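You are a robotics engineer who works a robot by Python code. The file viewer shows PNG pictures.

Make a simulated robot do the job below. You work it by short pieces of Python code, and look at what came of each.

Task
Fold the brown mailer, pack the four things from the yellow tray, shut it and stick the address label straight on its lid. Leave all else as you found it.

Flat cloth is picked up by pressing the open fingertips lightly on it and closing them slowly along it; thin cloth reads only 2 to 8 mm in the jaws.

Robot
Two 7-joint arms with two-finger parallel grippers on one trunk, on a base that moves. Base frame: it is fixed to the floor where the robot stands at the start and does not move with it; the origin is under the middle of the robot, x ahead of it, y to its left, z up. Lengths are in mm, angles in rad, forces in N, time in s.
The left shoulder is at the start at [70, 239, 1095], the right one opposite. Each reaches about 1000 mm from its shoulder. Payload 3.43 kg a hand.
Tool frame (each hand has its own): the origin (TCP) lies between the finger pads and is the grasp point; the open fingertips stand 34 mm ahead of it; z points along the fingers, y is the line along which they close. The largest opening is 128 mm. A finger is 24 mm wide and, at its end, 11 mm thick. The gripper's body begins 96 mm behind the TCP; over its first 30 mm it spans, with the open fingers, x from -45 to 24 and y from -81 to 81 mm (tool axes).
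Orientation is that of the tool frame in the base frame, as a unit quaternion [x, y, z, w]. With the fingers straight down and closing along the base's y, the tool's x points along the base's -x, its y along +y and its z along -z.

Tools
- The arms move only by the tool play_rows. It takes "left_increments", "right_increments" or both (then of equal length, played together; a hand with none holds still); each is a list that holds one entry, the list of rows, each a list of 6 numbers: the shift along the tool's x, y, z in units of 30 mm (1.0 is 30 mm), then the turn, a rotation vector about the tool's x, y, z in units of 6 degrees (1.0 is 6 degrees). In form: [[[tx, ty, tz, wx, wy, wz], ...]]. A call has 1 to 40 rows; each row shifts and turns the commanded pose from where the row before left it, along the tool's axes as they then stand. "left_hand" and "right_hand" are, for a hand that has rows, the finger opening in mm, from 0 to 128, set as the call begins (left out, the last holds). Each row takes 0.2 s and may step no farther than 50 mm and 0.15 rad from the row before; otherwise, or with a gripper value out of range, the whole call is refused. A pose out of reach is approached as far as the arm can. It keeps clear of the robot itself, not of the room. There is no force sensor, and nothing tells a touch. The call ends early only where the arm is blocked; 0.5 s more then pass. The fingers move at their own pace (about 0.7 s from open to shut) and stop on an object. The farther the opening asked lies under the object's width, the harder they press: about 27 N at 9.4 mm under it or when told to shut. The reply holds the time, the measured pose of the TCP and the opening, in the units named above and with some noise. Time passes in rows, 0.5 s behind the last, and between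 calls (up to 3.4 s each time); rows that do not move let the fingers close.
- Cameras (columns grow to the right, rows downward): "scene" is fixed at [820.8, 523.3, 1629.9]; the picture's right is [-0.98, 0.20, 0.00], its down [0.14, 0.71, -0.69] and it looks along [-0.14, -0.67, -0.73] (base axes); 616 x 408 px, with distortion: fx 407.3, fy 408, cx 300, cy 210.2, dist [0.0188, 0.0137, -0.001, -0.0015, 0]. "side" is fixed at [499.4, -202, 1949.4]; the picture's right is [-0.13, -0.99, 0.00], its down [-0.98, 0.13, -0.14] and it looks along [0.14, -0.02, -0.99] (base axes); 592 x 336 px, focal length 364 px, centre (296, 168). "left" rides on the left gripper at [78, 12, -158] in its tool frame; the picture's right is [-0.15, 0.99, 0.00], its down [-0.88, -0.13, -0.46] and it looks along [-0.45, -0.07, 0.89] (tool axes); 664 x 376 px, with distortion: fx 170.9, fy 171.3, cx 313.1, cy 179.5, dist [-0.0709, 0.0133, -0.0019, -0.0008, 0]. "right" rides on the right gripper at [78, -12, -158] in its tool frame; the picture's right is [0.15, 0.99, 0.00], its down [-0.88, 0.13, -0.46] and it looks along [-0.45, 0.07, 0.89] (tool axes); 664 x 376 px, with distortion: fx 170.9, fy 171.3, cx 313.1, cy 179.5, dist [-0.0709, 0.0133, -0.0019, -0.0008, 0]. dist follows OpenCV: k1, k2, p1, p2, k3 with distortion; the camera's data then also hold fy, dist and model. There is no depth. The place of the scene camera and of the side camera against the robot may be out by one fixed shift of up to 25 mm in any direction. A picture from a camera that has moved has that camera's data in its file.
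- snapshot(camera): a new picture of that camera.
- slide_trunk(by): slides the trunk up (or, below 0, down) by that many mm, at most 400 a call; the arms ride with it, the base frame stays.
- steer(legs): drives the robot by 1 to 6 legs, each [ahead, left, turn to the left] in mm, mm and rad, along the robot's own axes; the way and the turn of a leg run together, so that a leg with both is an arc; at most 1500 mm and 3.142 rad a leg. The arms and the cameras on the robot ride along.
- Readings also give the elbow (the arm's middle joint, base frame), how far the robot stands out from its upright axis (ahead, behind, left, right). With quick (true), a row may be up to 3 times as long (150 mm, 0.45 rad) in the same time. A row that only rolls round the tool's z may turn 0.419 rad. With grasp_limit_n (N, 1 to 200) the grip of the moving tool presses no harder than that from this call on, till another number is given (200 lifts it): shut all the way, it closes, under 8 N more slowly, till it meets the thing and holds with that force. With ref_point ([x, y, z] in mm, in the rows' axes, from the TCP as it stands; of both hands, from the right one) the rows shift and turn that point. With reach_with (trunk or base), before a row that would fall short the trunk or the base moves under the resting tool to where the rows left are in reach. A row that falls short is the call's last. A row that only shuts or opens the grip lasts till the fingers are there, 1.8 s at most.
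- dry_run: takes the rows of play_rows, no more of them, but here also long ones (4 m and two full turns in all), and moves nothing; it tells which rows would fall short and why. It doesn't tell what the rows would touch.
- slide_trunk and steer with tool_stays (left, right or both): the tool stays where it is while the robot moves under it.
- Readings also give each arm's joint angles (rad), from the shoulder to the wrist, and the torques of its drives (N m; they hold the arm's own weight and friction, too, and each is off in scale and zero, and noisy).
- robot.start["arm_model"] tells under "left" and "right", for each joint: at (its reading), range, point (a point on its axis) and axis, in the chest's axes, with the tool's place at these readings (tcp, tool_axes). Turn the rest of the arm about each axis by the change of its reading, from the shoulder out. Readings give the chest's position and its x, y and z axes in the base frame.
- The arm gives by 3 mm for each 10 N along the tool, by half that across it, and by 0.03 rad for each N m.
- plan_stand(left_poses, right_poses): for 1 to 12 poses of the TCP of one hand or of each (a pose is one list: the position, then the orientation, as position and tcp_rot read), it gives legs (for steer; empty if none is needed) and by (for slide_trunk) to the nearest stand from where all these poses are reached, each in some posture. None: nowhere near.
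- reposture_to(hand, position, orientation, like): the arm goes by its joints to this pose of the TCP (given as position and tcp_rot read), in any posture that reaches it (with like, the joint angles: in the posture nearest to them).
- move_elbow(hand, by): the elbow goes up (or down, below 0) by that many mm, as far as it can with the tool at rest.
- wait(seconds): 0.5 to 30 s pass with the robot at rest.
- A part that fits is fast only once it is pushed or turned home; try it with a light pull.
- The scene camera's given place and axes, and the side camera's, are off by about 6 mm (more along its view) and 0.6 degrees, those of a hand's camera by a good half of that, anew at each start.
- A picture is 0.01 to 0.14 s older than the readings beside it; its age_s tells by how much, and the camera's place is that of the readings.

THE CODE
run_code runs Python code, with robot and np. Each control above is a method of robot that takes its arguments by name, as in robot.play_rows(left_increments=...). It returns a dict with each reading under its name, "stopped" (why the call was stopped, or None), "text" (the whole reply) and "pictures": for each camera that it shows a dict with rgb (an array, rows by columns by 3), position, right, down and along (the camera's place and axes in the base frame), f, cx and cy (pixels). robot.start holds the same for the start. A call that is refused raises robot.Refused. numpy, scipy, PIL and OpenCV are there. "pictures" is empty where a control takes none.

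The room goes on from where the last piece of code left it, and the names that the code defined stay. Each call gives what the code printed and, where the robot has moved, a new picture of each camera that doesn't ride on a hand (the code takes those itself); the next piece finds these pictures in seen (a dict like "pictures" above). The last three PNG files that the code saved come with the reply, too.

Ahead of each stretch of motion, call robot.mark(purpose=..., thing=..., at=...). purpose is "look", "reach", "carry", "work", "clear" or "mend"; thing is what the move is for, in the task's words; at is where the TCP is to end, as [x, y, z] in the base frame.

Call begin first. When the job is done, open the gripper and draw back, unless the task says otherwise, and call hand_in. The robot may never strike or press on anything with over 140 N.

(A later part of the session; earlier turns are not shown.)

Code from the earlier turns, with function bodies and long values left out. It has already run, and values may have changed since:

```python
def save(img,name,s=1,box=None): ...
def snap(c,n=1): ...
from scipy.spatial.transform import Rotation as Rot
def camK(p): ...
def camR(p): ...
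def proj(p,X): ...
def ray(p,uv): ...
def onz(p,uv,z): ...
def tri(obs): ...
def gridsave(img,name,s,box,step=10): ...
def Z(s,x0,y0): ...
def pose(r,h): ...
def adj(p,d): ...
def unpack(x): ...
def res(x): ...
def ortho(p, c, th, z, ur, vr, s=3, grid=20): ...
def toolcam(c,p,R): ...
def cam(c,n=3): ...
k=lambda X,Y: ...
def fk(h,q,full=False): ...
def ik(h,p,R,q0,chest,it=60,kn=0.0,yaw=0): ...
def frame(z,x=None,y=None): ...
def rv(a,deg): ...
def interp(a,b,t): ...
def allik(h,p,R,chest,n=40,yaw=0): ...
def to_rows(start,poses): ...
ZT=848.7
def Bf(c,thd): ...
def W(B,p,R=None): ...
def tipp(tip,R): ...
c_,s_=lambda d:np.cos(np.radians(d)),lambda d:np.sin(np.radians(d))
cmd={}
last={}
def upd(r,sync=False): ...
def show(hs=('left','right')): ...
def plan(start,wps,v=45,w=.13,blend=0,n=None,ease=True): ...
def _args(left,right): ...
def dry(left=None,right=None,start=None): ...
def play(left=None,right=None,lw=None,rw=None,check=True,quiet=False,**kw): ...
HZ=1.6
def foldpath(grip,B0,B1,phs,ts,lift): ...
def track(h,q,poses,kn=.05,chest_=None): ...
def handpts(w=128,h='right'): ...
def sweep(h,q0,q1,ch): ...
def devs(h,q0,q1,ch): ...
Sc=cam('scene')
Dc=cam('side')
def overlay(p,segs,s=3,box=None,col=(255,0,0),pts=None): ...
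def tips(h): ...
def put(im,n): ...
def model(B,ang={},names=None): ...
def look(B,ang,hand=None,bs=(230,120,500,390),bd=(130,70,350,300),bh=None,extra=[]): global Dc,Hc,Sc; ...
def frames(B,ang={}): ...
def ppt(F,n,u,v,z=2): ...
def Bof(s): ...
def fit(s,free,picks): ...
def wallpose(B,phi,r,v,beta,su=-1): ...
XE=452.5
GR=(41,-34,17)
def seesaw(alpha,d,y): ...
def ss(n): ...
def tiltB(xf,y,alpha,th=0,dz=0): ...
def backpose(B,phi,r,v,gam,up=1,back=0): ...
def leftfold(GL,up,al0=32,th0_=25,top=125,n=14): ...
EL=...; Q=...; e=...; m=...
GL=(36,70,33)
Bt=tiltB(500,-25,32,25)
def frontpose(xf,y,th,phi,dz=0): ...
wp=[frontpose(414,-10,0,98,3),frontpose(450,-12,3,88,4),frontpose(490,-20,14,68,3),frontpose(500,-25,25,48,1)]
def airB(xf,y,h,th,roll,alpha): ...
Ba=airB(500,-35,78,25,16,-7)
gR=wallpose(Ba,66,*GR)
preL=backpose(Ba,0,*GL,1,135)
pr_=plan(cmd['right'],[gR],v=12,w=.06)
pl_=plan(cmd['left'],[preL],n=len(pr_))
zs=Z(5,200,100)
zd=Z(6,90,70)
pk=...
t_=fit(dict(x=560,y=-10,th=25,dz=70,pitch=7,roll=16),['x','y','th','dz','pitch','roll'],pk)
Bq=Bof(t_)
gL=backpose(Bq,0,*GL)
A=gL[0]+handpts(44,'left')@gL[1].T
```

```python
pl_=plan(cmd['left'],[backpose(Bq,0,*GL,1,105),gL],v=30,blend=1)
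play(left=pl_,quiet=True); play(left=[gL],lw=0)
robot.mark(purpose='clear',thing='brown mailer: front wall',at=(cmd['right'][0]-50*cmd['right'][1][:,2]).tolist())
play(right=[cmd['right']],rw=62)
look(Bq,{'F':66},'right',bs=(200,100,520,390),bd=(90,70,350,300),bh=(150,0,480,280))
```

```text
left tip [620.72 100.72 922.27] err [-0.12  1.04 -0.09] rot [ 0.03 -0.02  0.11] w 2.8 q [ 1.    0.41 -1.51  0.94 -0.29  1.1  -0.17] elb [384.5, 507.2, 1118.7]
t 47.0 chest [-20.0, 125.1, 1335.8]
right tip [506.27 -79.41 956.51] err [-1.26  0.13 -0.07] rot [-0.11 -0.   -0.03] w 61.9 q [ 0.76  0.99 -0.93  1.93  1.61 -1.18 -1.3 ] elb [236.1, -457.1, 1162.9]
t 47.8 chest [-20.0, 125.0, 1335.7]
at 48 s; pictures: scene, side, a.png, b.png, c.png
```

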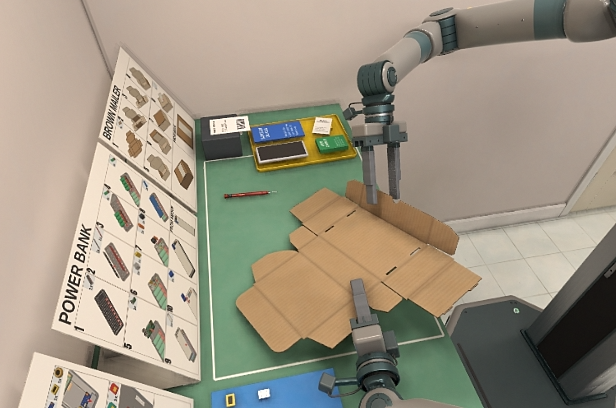

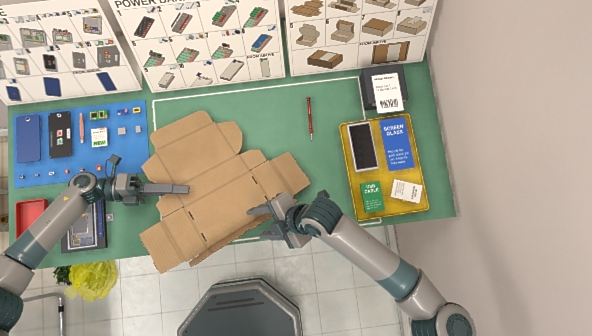

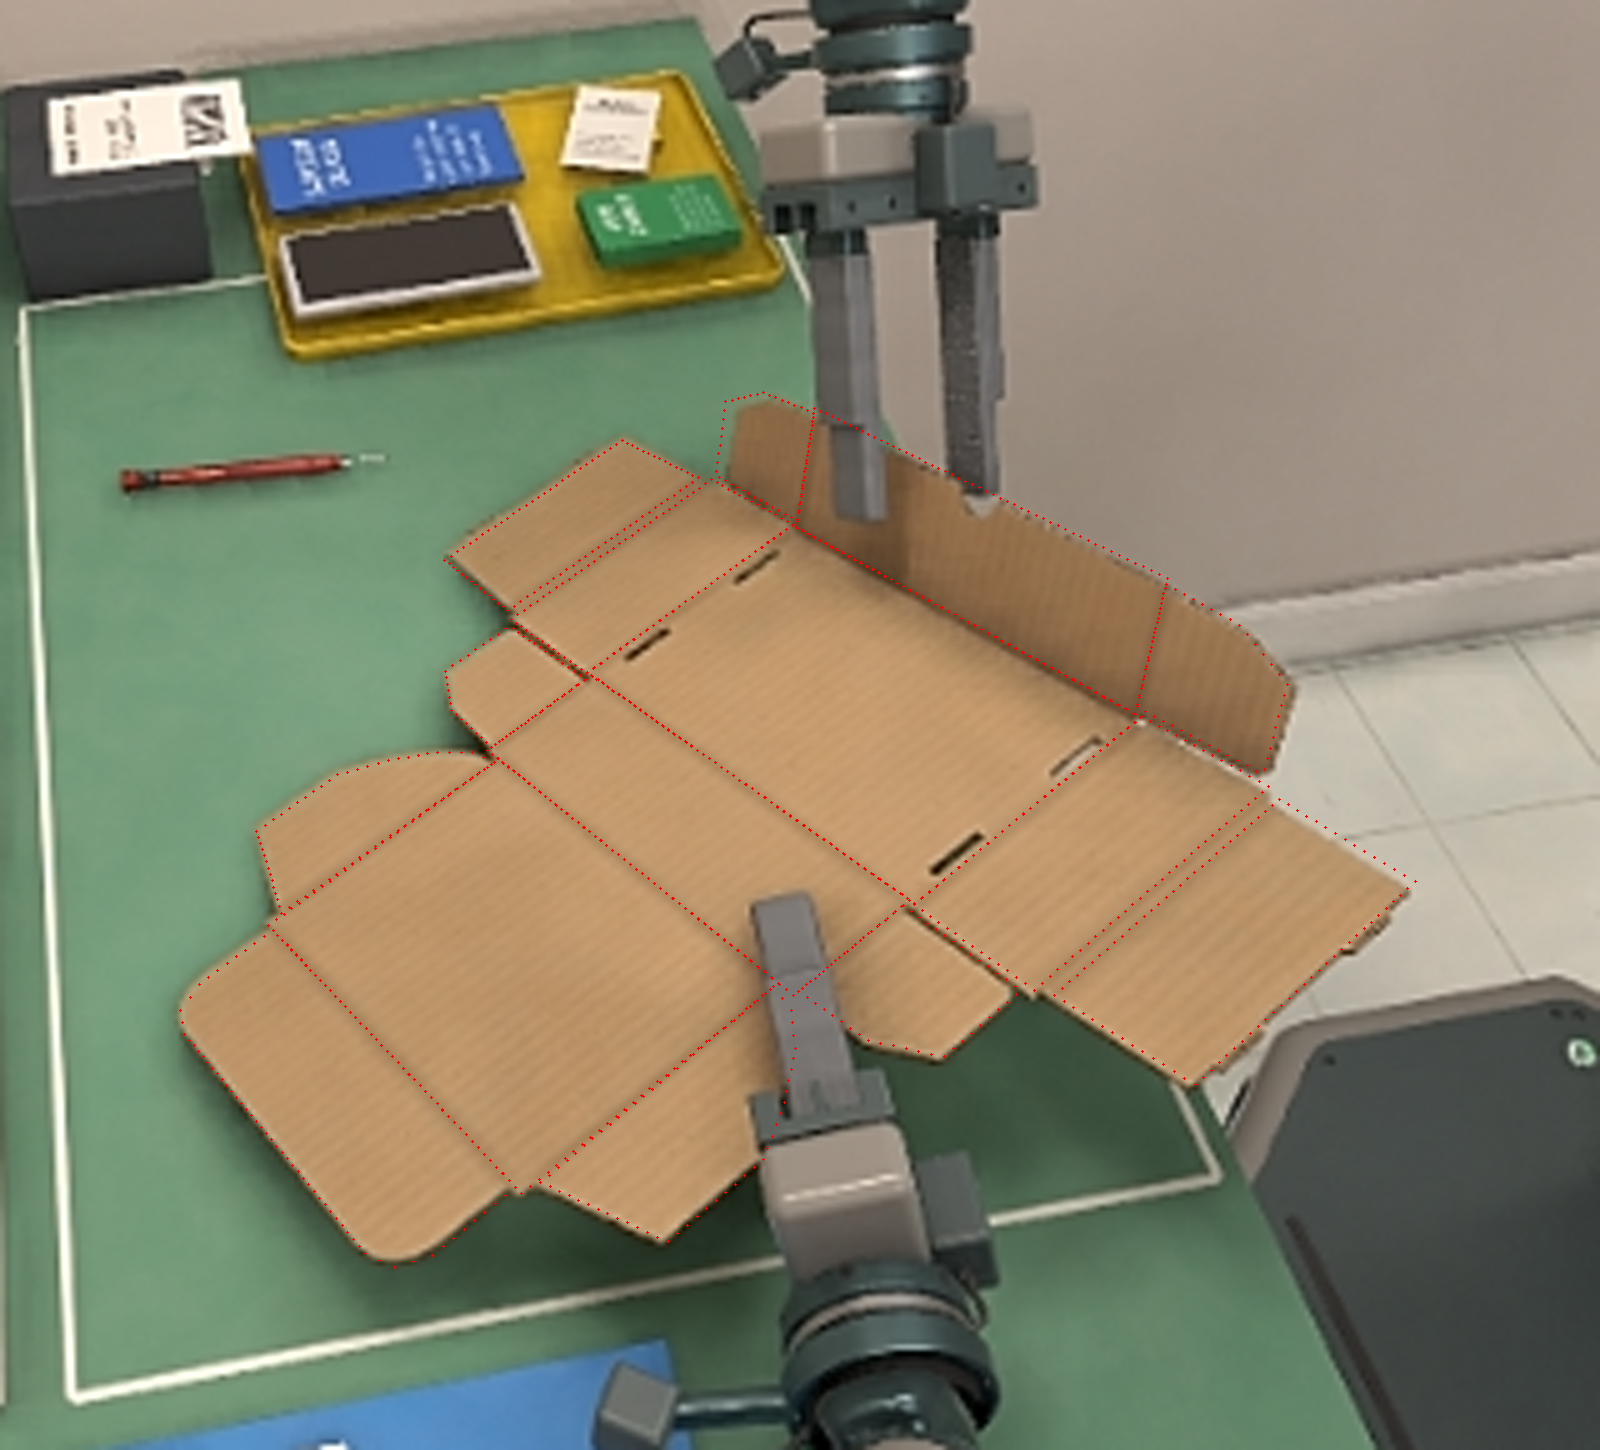

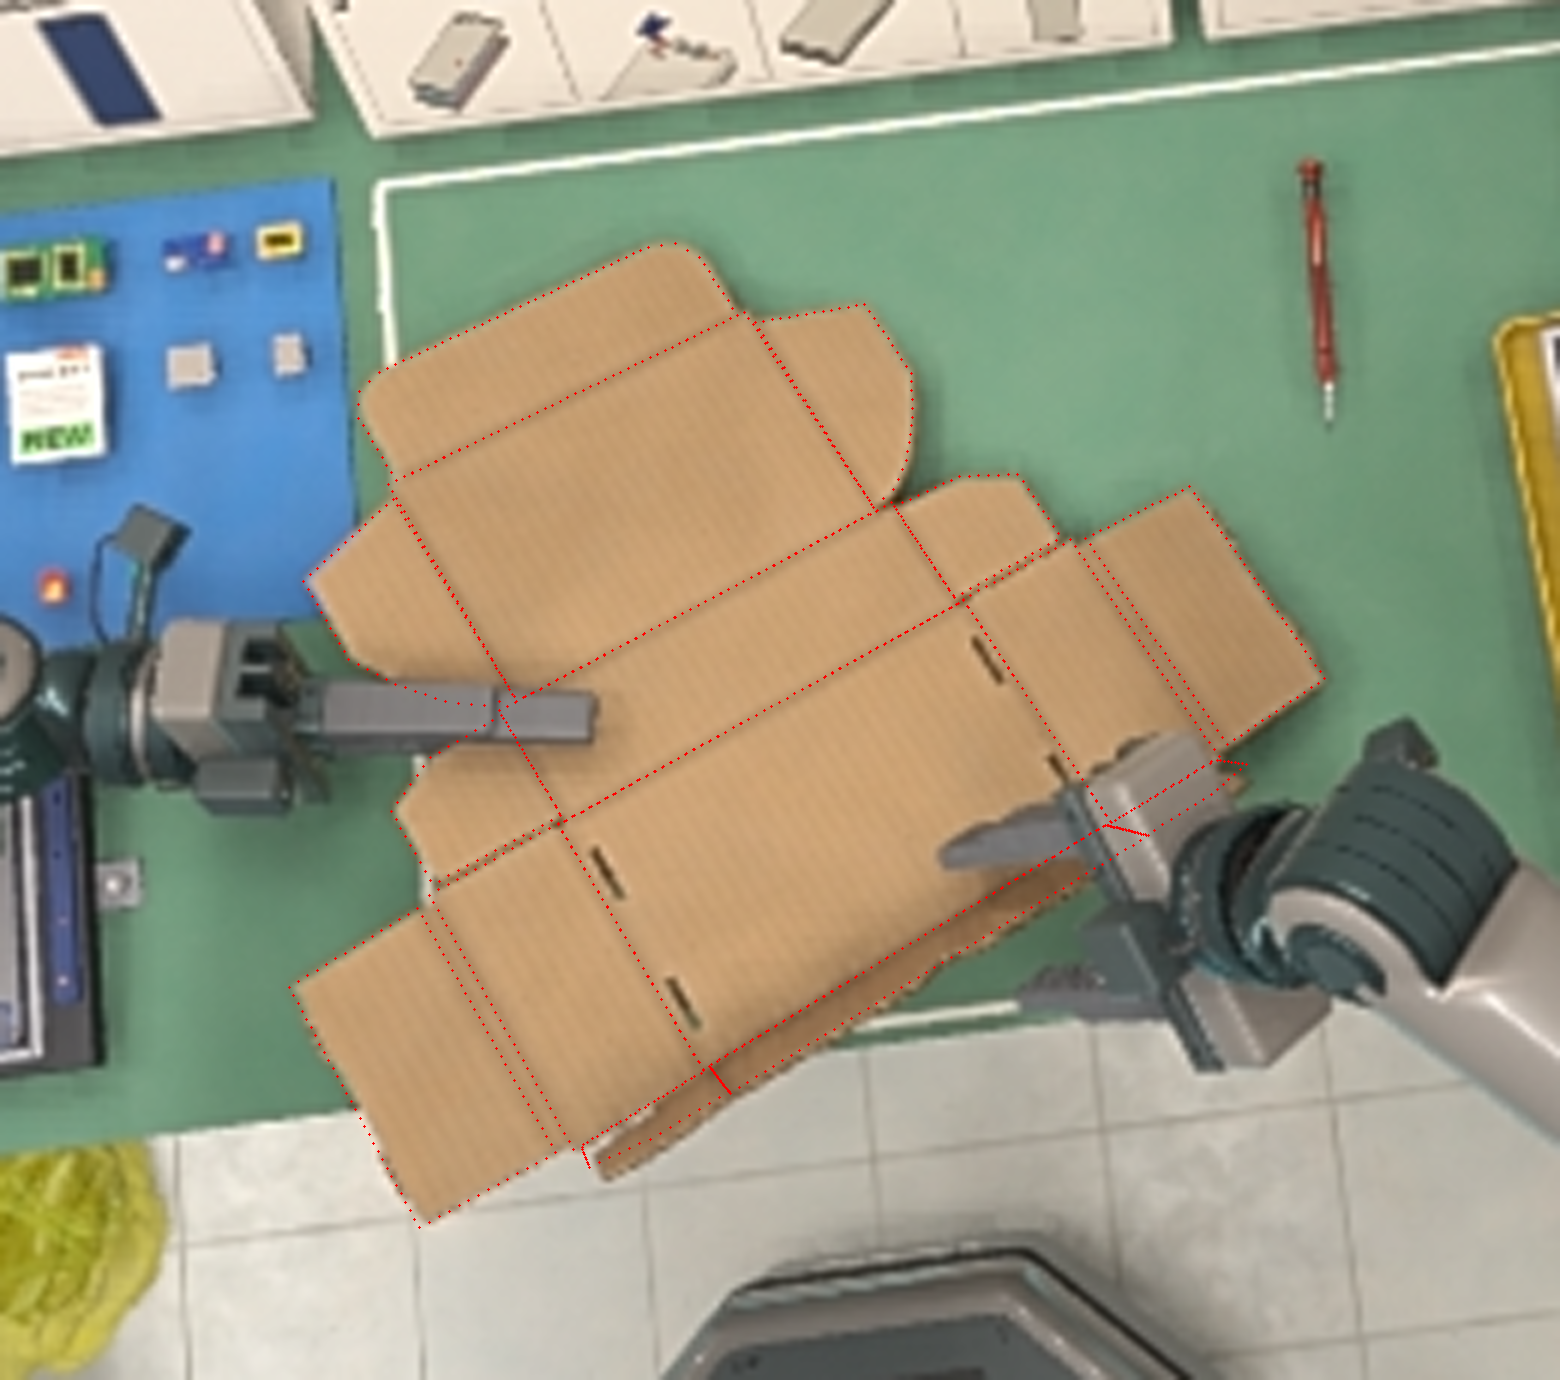

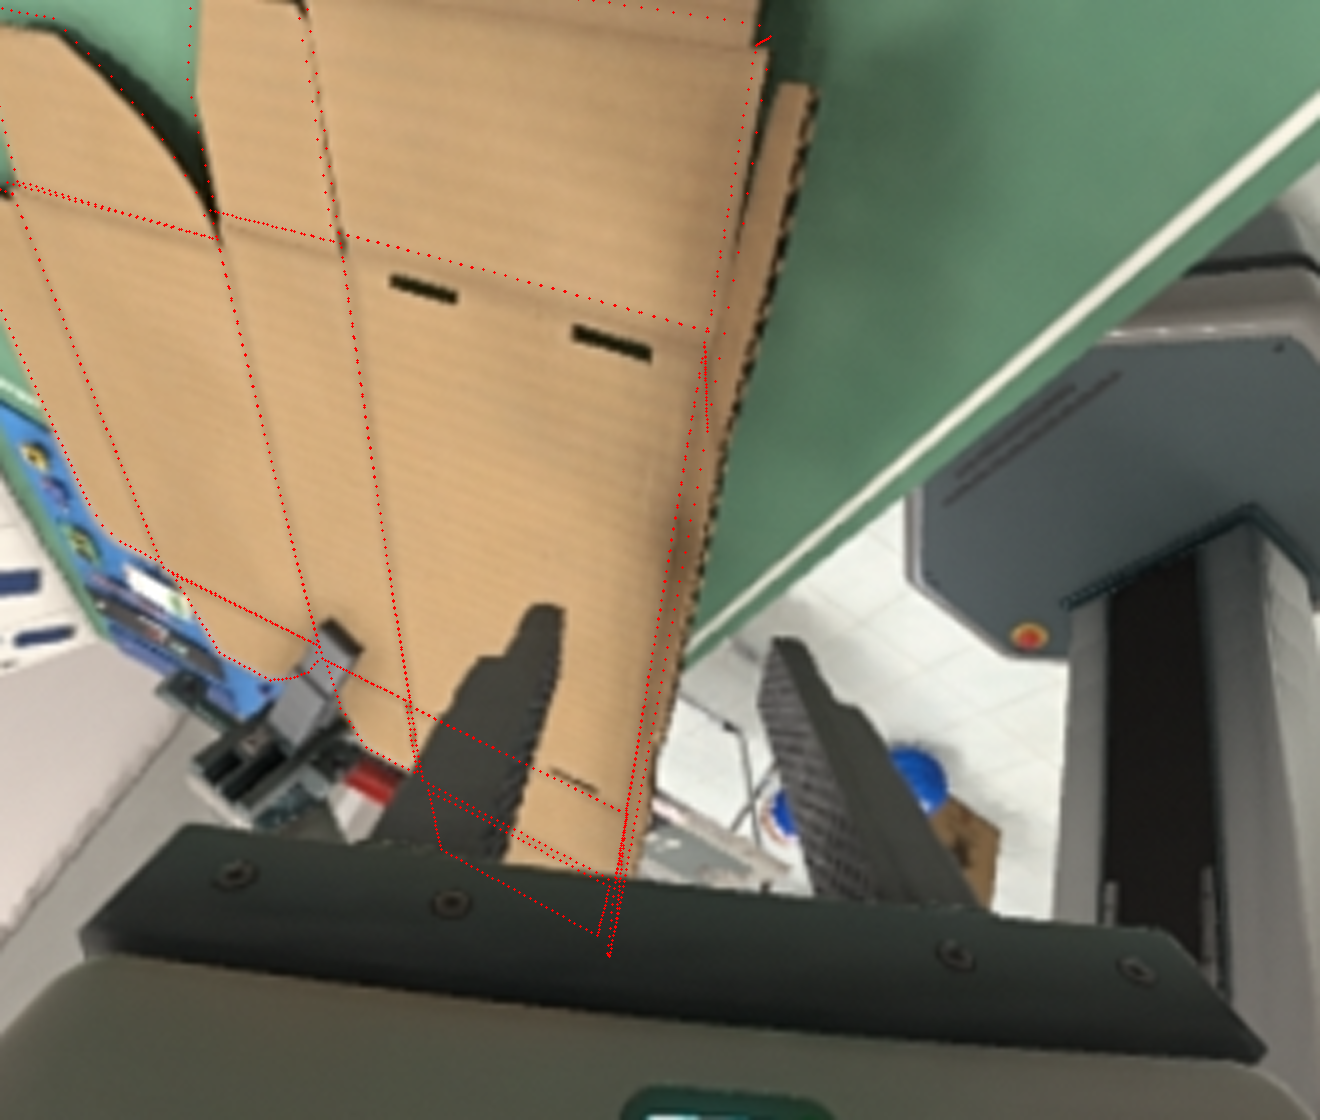

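```python
def boxw(h,x,y,z):
    p,R=pose(last,h); c=lambda a,b,d:p+R@[x[a],y[b],z[d]]
    return [[c(0,0,d),c(1,0,d),c(1,1,d),c(0,1,d),c(0,0,d)] for d in(0,1)]+[[c(a,b,0),c(a,b,1)] for a in(0,1) for b in(0,1)]
def wire(h):
    w=last[h+'_width']/2
    return boxw(h,(-24,24),(-64,64),(-96,-126))+boxw(h,(-45,-24),(-20,20),(-96,-140))+boxw(h,(-12,12),(w,w+17),(-96,-5))+boxw(h,(-12,12),(-w-17,-w),(-96,-5))
S8=cam('scene',8); D8=cam('side',8); L8=cam('left',6)
put(np.hstack([overlay(S8,wire('right'),11,(340,100,420,210)),overlay(S8,[],11,(340,100,420,210))]),'a')
put(np.vstack([overlay(D8,wire('left'),14,(95,150,200,210)),overlay(D8,[],14,(95,150,200,210))]),'b')
put(np.hstack([overlay(S8,wire('left'),10,(330,270,410,400)),overlay(S8,[],10,(330,270,410,400))]),'c')
```

```text
at 48 s; pictures: a.png, b.png, c.png
```

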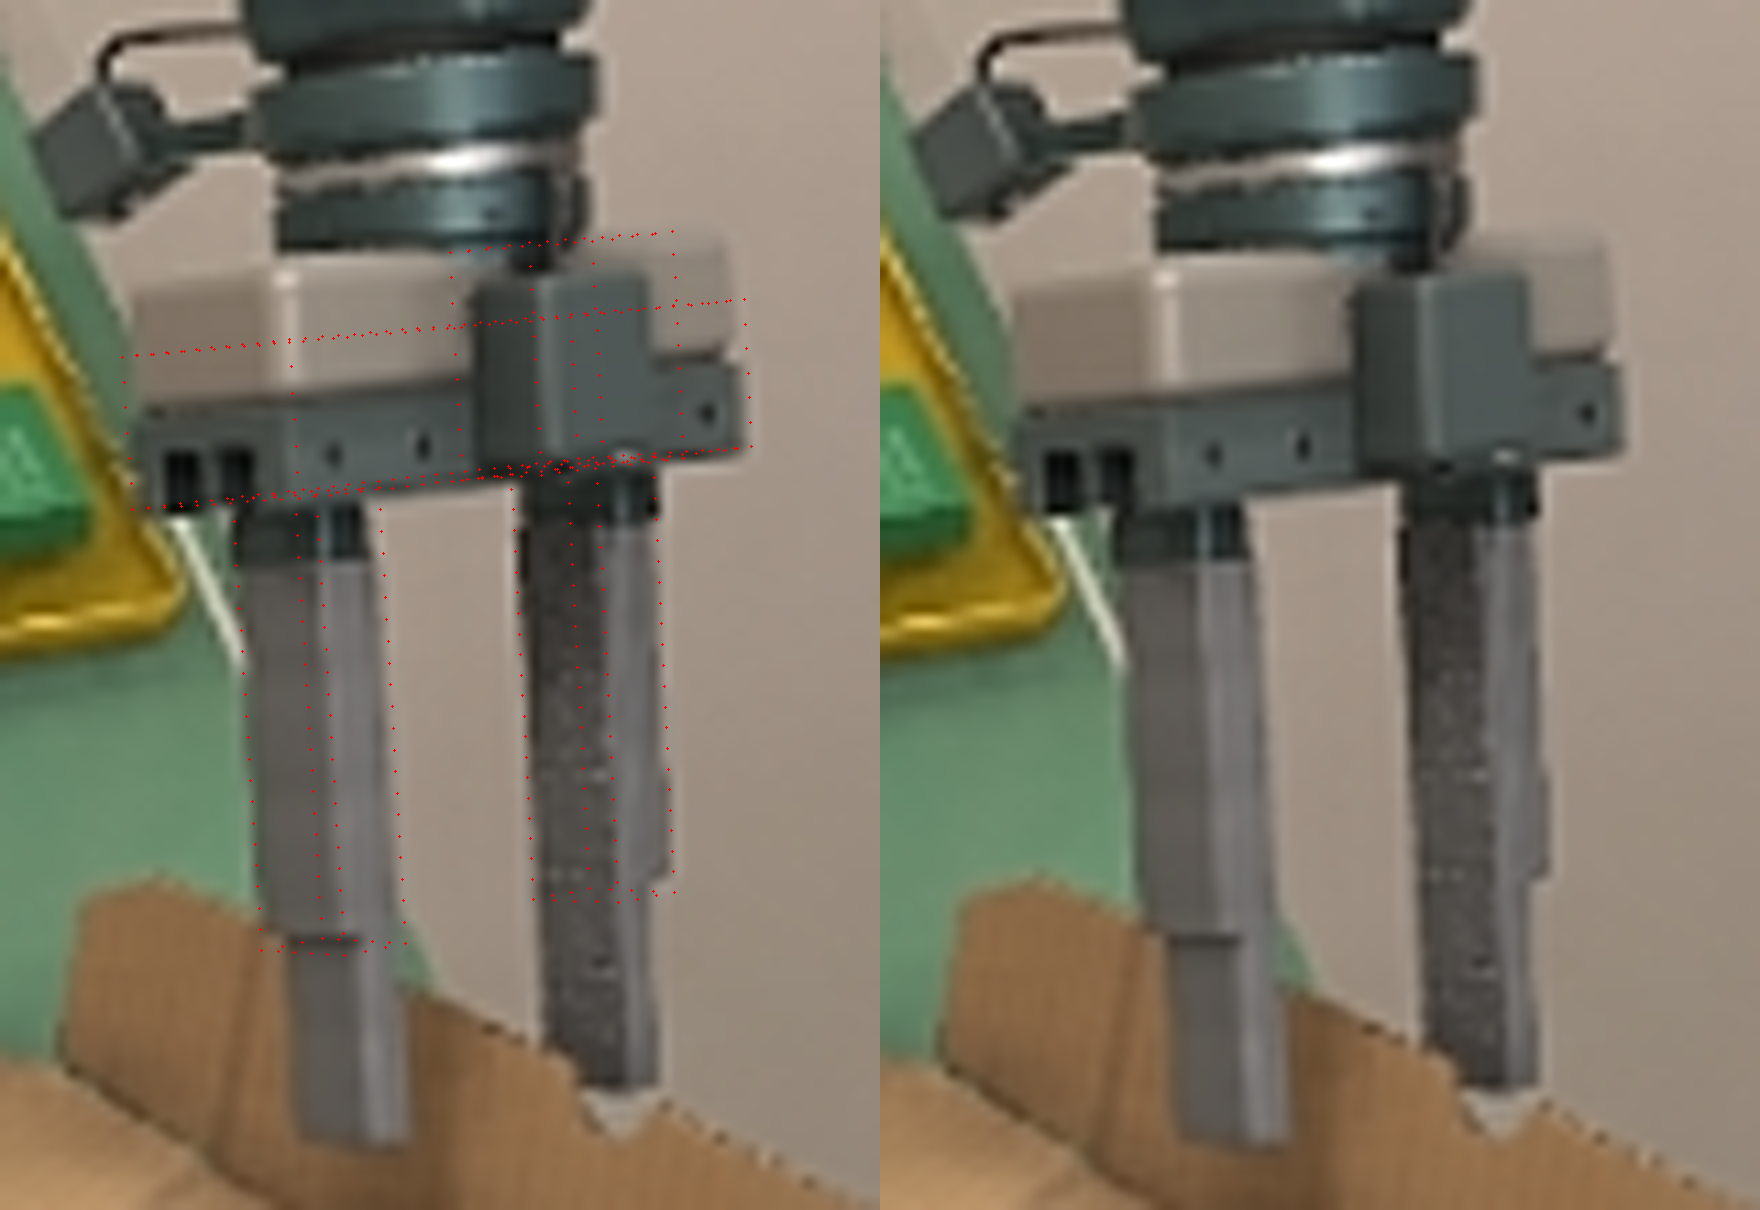

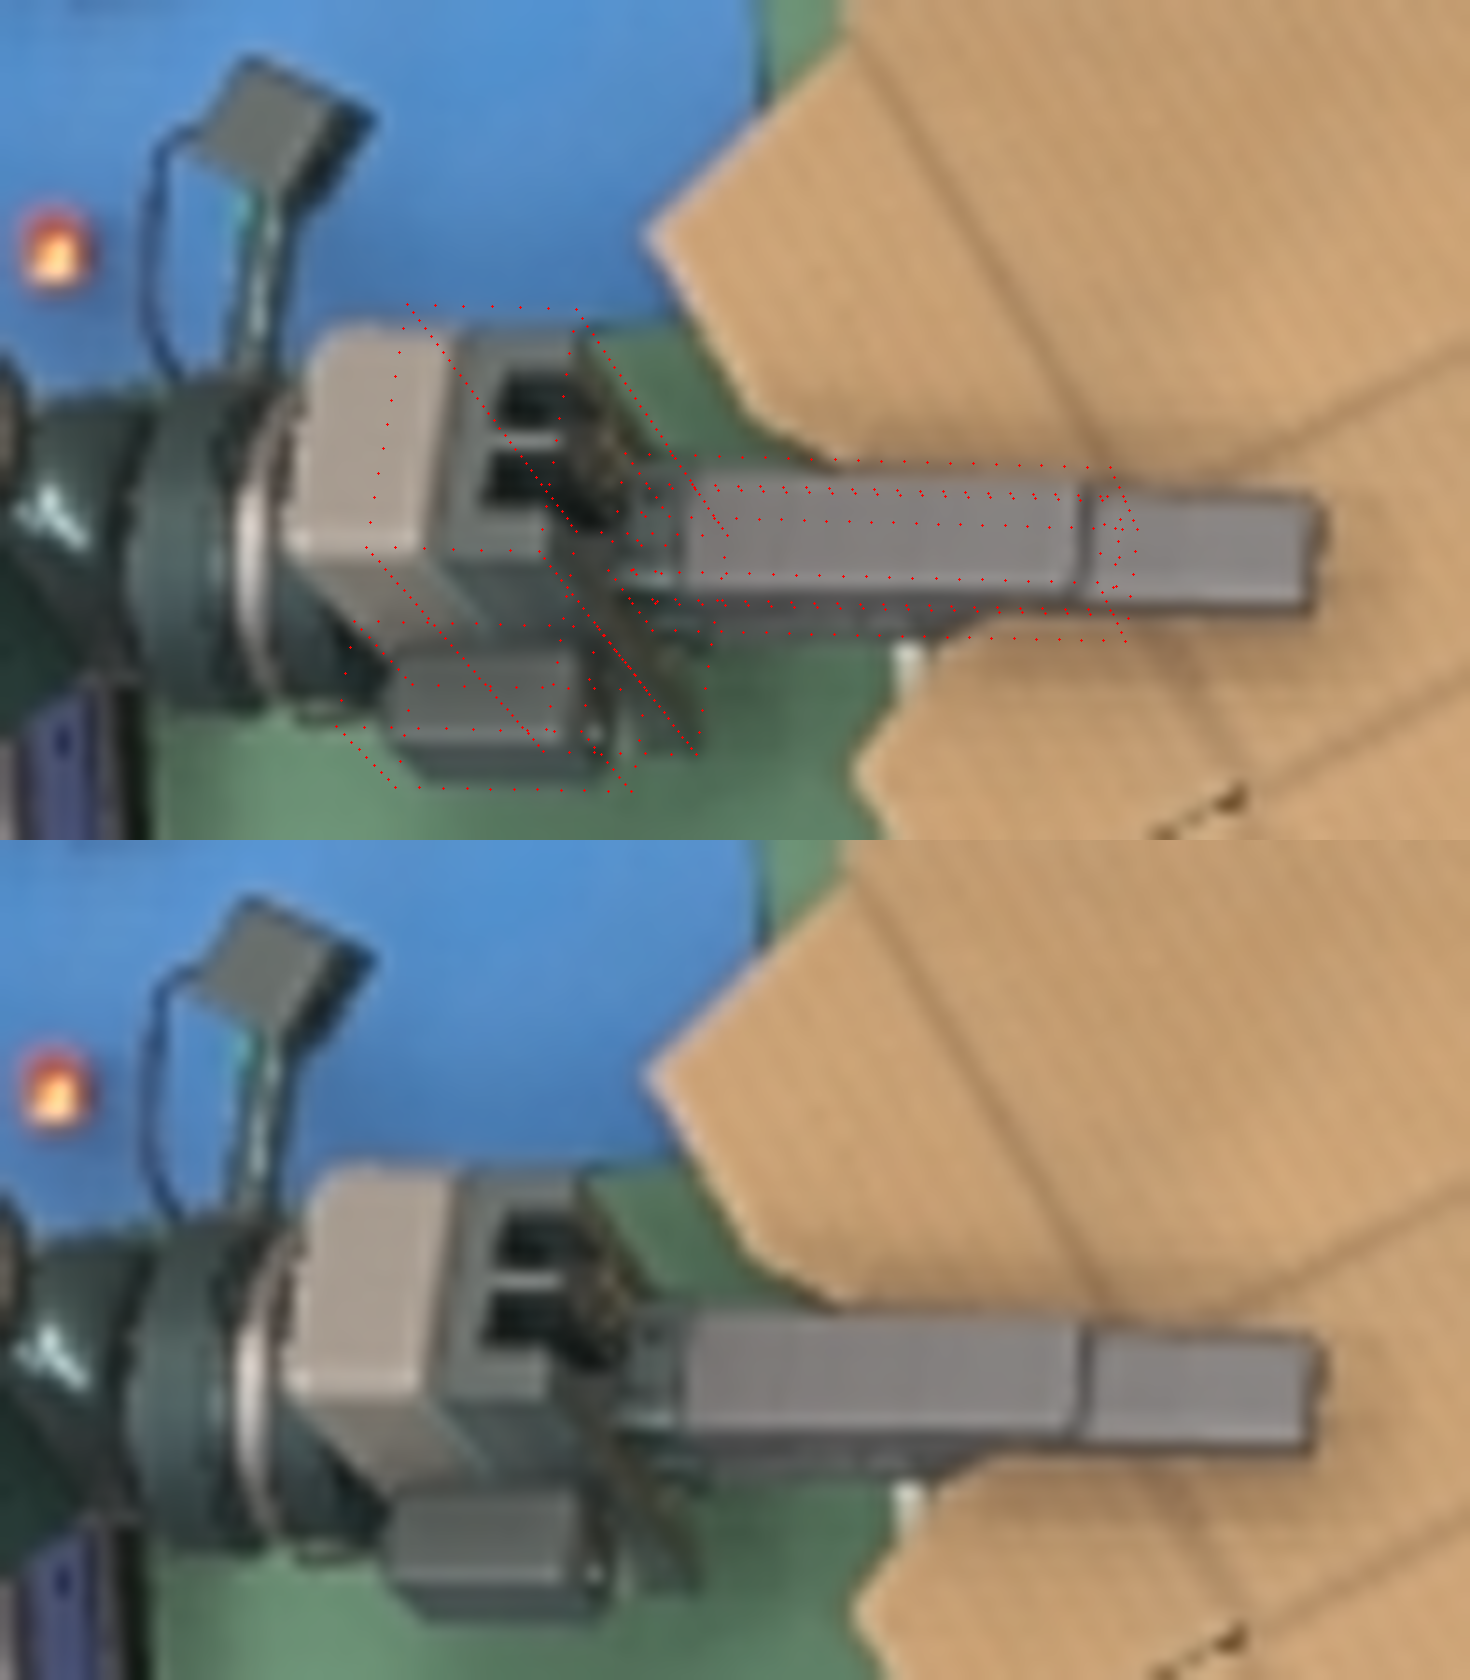

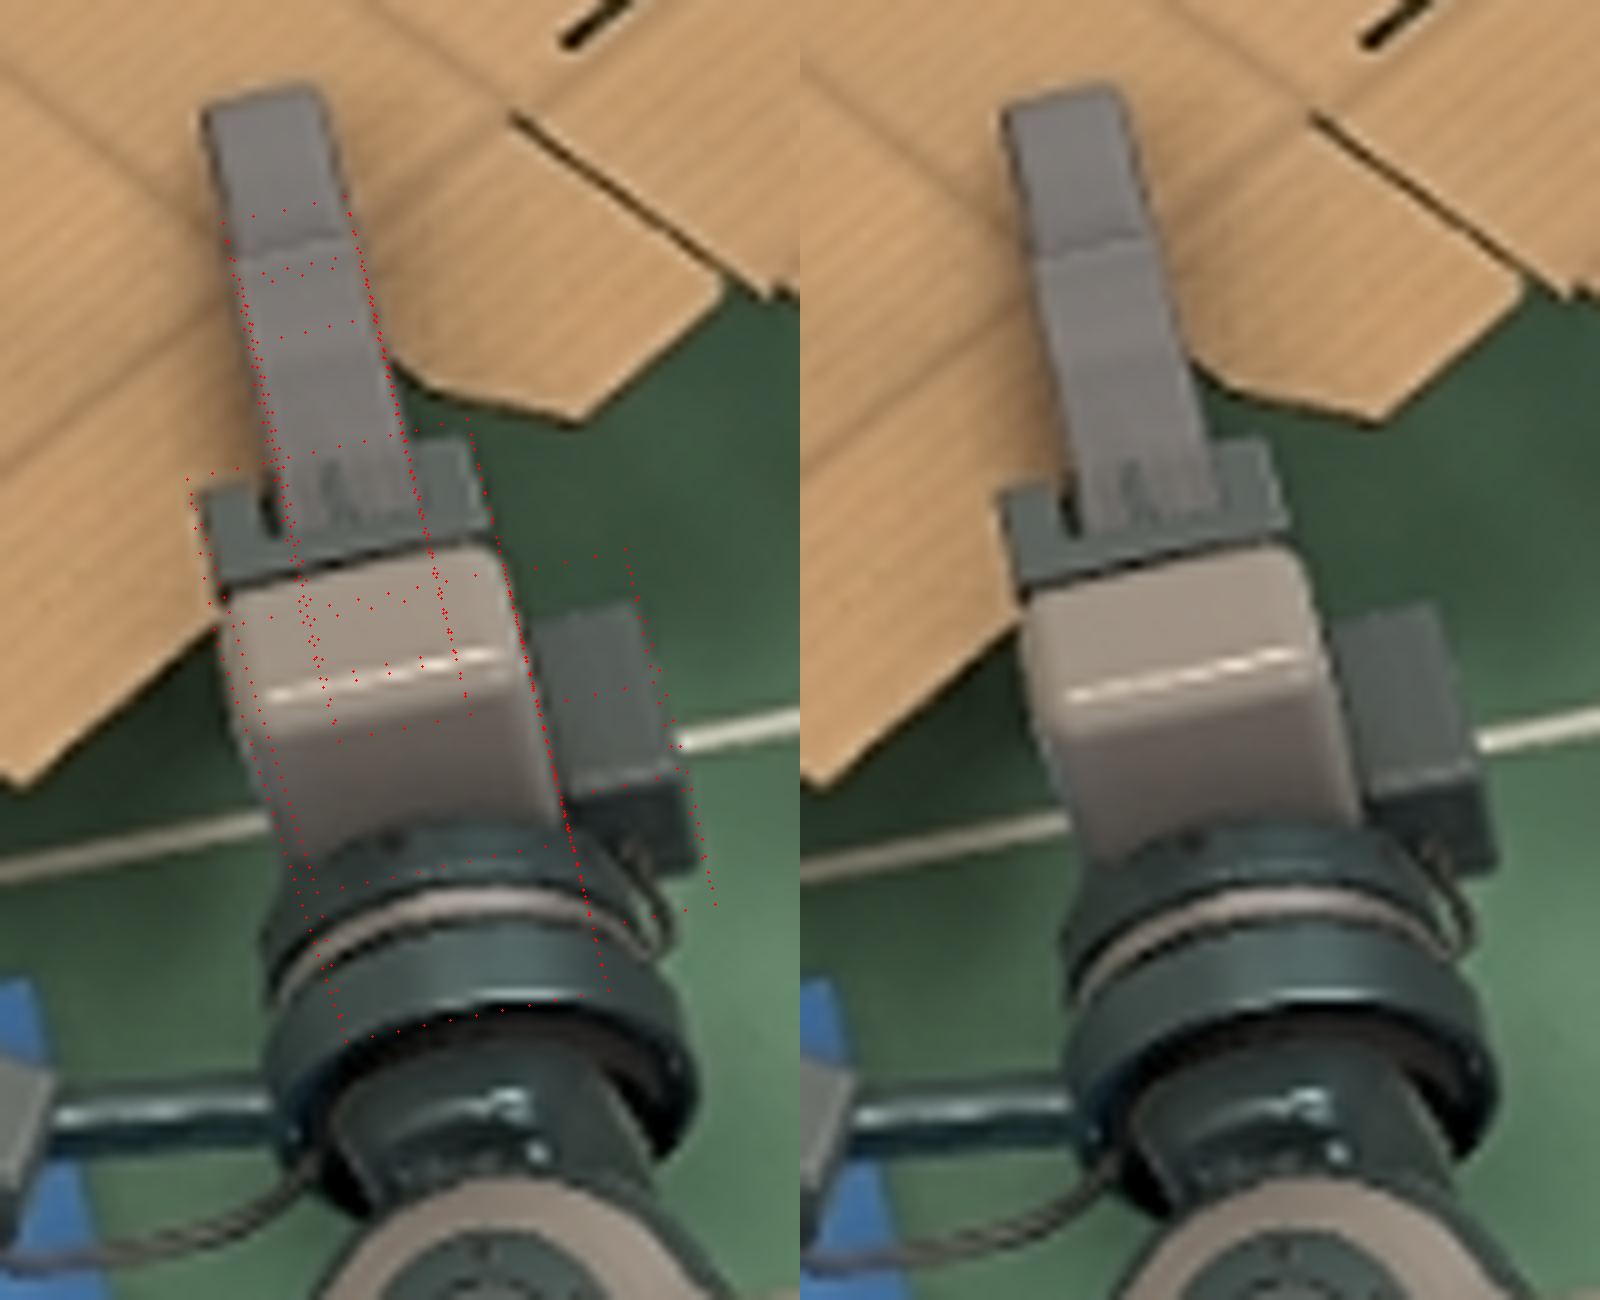

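```python
def creaseB(xb,y,h,th,roll=0):
    Q=rv([0,0,1],th)@rv([1,0,0],roll); return np.array([xb,y,ZT+HZ+h])-Q@[66.5,0,HZ],Q
def fingerpts(w,step=3):
    P_=[]
    for sy in(1,-1):
        for z in np.arange(34,-97,-step):
            th=11 if z>-10 else 17
            for x in np.linspace(-12,12,5):
                for y in np.linspace(0,th,3): P_.append([x,sy*(w/2+y),z])
    return np.array(P_,float)
def bodypts(w,h):
    P_=[[x,y,z] for x in(-23,0,23) for y in np.linspace(-1,1,13)*max(61,w/2+17) for z in(-97,-120,-143)]+[[-44,y,z] for y in(-15,15) for z in(-100,-135)]
    sy=12 if h=='left' else -12
    P_+=[[80+dx,sy+dy,-166+dz] for dx in(-20,0,20) for dy in(-17,17) for dz in(-20,0,20)]
    P_+=[[r_*c_(a_),r_*s_(a_),z] for z,r_ in((-160,38),(-180,38),(-210,50),(-236,52),(-265,45)) for a_ in range(0,360,30)]
    return np.array(P_,float)
def wpts(P,pts): return P[0]+pts@P[1].T
from matplotlib.path import Path as MP
def clear(B,ang,pts,skip=()):
    """least distance of the points to each panel (mid-plane), for those nearer than 25 mm"""
    F=frames(B,ang); flat=model((np.zeros(3),np.eye(3))); out={}
    for n,poly in flat.items():
        if n in skip: continue
        L_=(np.c_[pts,np.ones(len(pts))]@np.linalg.inv(F[n]).T)[:,:3]; pl2=poly[:,:2]
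        d2=np.full(len(pts),1e9)
        for a_,b_ in zip(pl2[:-1],pl2[1:]):
            t=np.clip((L_[:,:2]-a_)@(b_-a_)/((b_-a_)@(b_-a_)),0,1); d2=np.minimum(d2,np.linalg.norm(L_[:,:2]-a_-t[:,None]*(b_-a_),axis=1))
        d2[MP(pl2).contains_points(L_[:,:2])]=0
        d=np.hypot(d2,L_[:,2]-HZ).min()
        if d<25: out[n]=round(float(d),1)
    over=pts[pts[:,0]>XE-2]
    if len(over) and over[:,2].min()-ZT<25: out['table']=round(float(over[:,2].min()-ZT),1)
    return out
Bx=Bf((525,10),0)
Re=frame([0,1,-1],x=[-1,0,0])
wL=[backpose(creaseB(615,20,88,22,2),5,*GL),backpose(creaseB(605,15,62,12),32,*GL),backpose(creaseB(596,12,25,4),62,*GL),backpose(creaseB(591.5,10,.5,0),87,*GL)]
pl_=plan(cmd['left'],wL,v=20,w=.1,blend=3)
out1=(cmd['right'][0]-62*cmd['right'][1][:,2],cmd['right'][1])
waitR=W(Bx,*tipp([-140,-175,75],Re))
pr1=plan(cmd['right'],[out1],v=35); pr2=plan(out1,[(np.array([430,-170,1010.]),interp(out1,waitR,.5)[1]),waitR],blend=5,n=len(pl_))
print(len(pl_),[round(wpts(P,bodypts(3,'left'))[:,2].min()-ZT) for P in pl_])
print(dry(left=[cmd['left']]*len(pr1)+pl_,right=pr1+pr2))
Q,e,m,dq,EL=track('right',np.array(last['right_joint angles']),pr1+pr2,kn=0); print(e,m,Q[-1],EL[-1])
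```

```text
Traceback (most recent call last):
  File "code36", line 19, in <module>
    from matplotlib.path import Path as MP
ModuleNotFoundError: No module named 'matplotlib'
at 48 s; pictures: none, as the robot has not moved
```

```python
def inpoly(poly,P_):
    ins=np.zeros(len(P_),bool)
    for a_,b_ in zip(poly[:-1],poly[1:]):
        if a_[1]!=b_[1]: ins^=((a_[1]>P_[:,1])!=(b_[1]>P_[:,1]))&(P_[:,0]<a_[0]+(P_[:,1]-a_[1])*(b_[0]-a_[0])/(b_[1]-a_[1]))
    return ins
FLAT=model((np.zeros(3),np.eye(3)))
def clear(B,ang,pts,skip=(),lim=25):
    F=frames(B,ang); out={}
    for n,poly in FLAT.items():
        if n in skip: continue
        L_=(np.c_[pts,np.ones(len(pts))]@np.linalg.inv(F[n]).T)[:,:3]; pl2=poly[:,:2]
        d2=np.full(len(pts),1e9)
        for a_,b_ in zip(pl2[:-1],pl2[1:]):
            t=np.clip((L_[:,:2]-a_)@(b_-a_)/((b_-a_)@(b_-a_)),0,1); d2=np.minimum(d2,np.linalg.norm(L_[:,:2]-a_-t[:,None]*(b_-a_),axis=1))
        d2[inpoly(pl2,L_[:,:2])]=0
        d=np.hypot(d2,L_[:,2]-HZ).min()
        if d<lim: out[n]=round(float(d),1)
    over=pts[pts[:,0]>XE-2]
    if len(over) and over[:,2].min()-ZT<lim: out['table']=round(float(over[:,2].min()-ZT),1)
    return out
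def allpts(P,w,h): return wpts(P,np.vstack([fingerpts(w),bodypts(w,h)]))
def pathclear(B,ang,path,w,h,skip=(),lim=25):
    o={}
    for P in path:
        for k_,v in clear(B,ang,allpts(P,w,h),skip,lim).items(): o[k_]=min(v,o.get(k_,99))
    return o
Bx=Bf((525,10),0)
Re=frame([0,1,-1],x=[-1,0,0])
wL=[backpose(creaseB(615,20,88,22,2),5,*GL),backpose(creaseB(605,15,62,12),32,*GL),backpose(creaseB(596,12,25,4),62,*GL),backpose(creaseB(591.5,10,.5,0),87,*GL)]
pl_=plan(cmd['left'],wL,v=20,w=.1,blend=3)
out1=(cmd['right'][0]-62*cmd['right'][1][:,2],cmd['right'][1])
waitR=W(Bx,*tipp([-145,-175,80],Re))
pr1=plan(cmd['right'],[out1],v=35); pr2=plan(out1,[(np.array([420,-170,1030.]),interp(out1,waitR,.5)[1]),waitR],blend=5,n=len(pl_))
print(len(pl_),[round(wpts(P,bodypts(3,'left'))[:,2].min()-ZT) for P in pl_])
print(dry(left=[cmd['left']]*len(pr1)+pl_,right=pr1+pr2))
Q,e,m,dq,EL=track('right',np.array(last['right_joint angles']),pr1+pr2,kn=0); print(e,m,Q[-1],EL[-1])
# where the blank is along the left path (base level with the table or hanging), against the right hand
gB=backpose((np.zeros(3),np.eye(3)),0,*GL)
for P,Pr in list(zip(pl_,pr2))[::2]:
    Rw=P[1]@gB[1].T; Bw=(P[0]-Rw@gB[0],Rw); cr=W(Bw,[66.5,0,HZ]); pw=np.degrees(np.arcsin(Rw[2,0])); al=min(pw,np.degrees(np.arcsin(min(1,max(0,cr[2]-ZT-HZ)/133))))
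    Q_=Rw@rv([0,1,0],pw-al); Bb=(cr-Q_@[66.5,0,HZ],Q_); an={'F':60,'B':pw-al}
    print(round(pw),round(al),min(v[:,2].min() for k_,v in model(Bb,an).items() if k_ in('iR','iL','dR')).round()-ZT,clear(Bb,an,allpts(Pr,30,'right'),lim=60))
```

```text
21 [31, 34, 38, 42, 44, 46, 49, 52, 55, 59, 61, 64, 67, 71, 74, 77, 80, 77, 75, 74, 73]
every row is in reach
2.3392675654820752e-08 0.4497764532371642 [ 0.52  1.37 -1.03  2.03  2.   -0.85  0.23] [ 117.67 -526.82 1247.45]
-6 -6 5.2999999999999545 {'F': 36.3, 'eFR': 56.9}
0 0 46.299999999999955 {'F': 31.3, 'eFR': 40.4}
9 9 58.299999999999955 {'F': 38.3, 'eFR': 40.5}
19 19 34.299999999999955 {}
29 29 3.2999999999999545 {}
39 23 1.2999999999999545 {}
50 17 0.2999999999999545 {}
60 12 1.2999999999999545 {}
71 7 1.2999999999999545 {'eFR': 57.8}
82 2 1.2999999999999545 {'eFR': 54.1}
87 0 1.2999999999999545 {'eFR': 55.2}
at 48 s; pictures: scene, side
```

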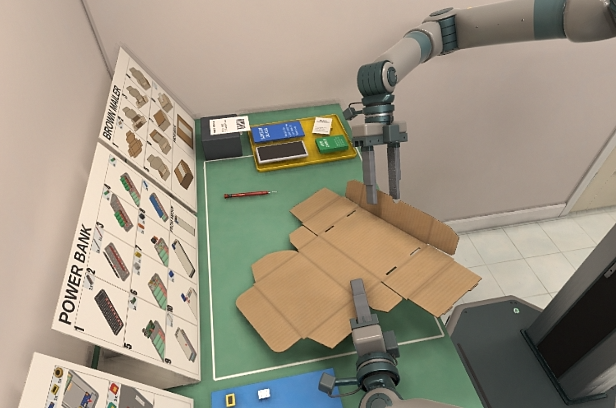

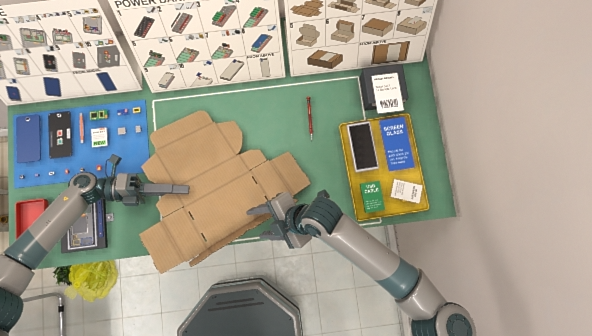

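```python
play(right=pr1,quiet=True)
robot.mark(purpose='work',thing='brown mailer: back wall',at=pl_[-1][0].tolist())
play(left=pl_,right=pr2,rw=0)
A0={'F':60,'B':87,'eFL':-6,'eFR':-6}
look(Bx,A0,'right',bs=(270,100,520,390),bd=(120,120,370,330),bh=(150,0,480,280))
```

```text
left tip [593.45  81.29 888.66] err [0.05 1.39 1.76] rot [-0.29  0.23  0.19] w 2.8 q [ 1.04  0.51 -1.51  1.39 -0.99  0.68 -1.23] elb [382.0, 547.7, 1141.5]
right tip [ 381.27 -165.05  927.57] err [ 1.4  -0.06 -1.14] rot [0.03 0.21 0.09] w 0.0 q [ 0.5   1.36 -0.99  2.04  1.98 -0.87  0.25] elb [114.0, -529.8, 1241.2]
t 53.6 chest [-20.8, 124.2, 1334.3]
at 54 s; pictures: scene, side, a.png, b.png, c.png
```

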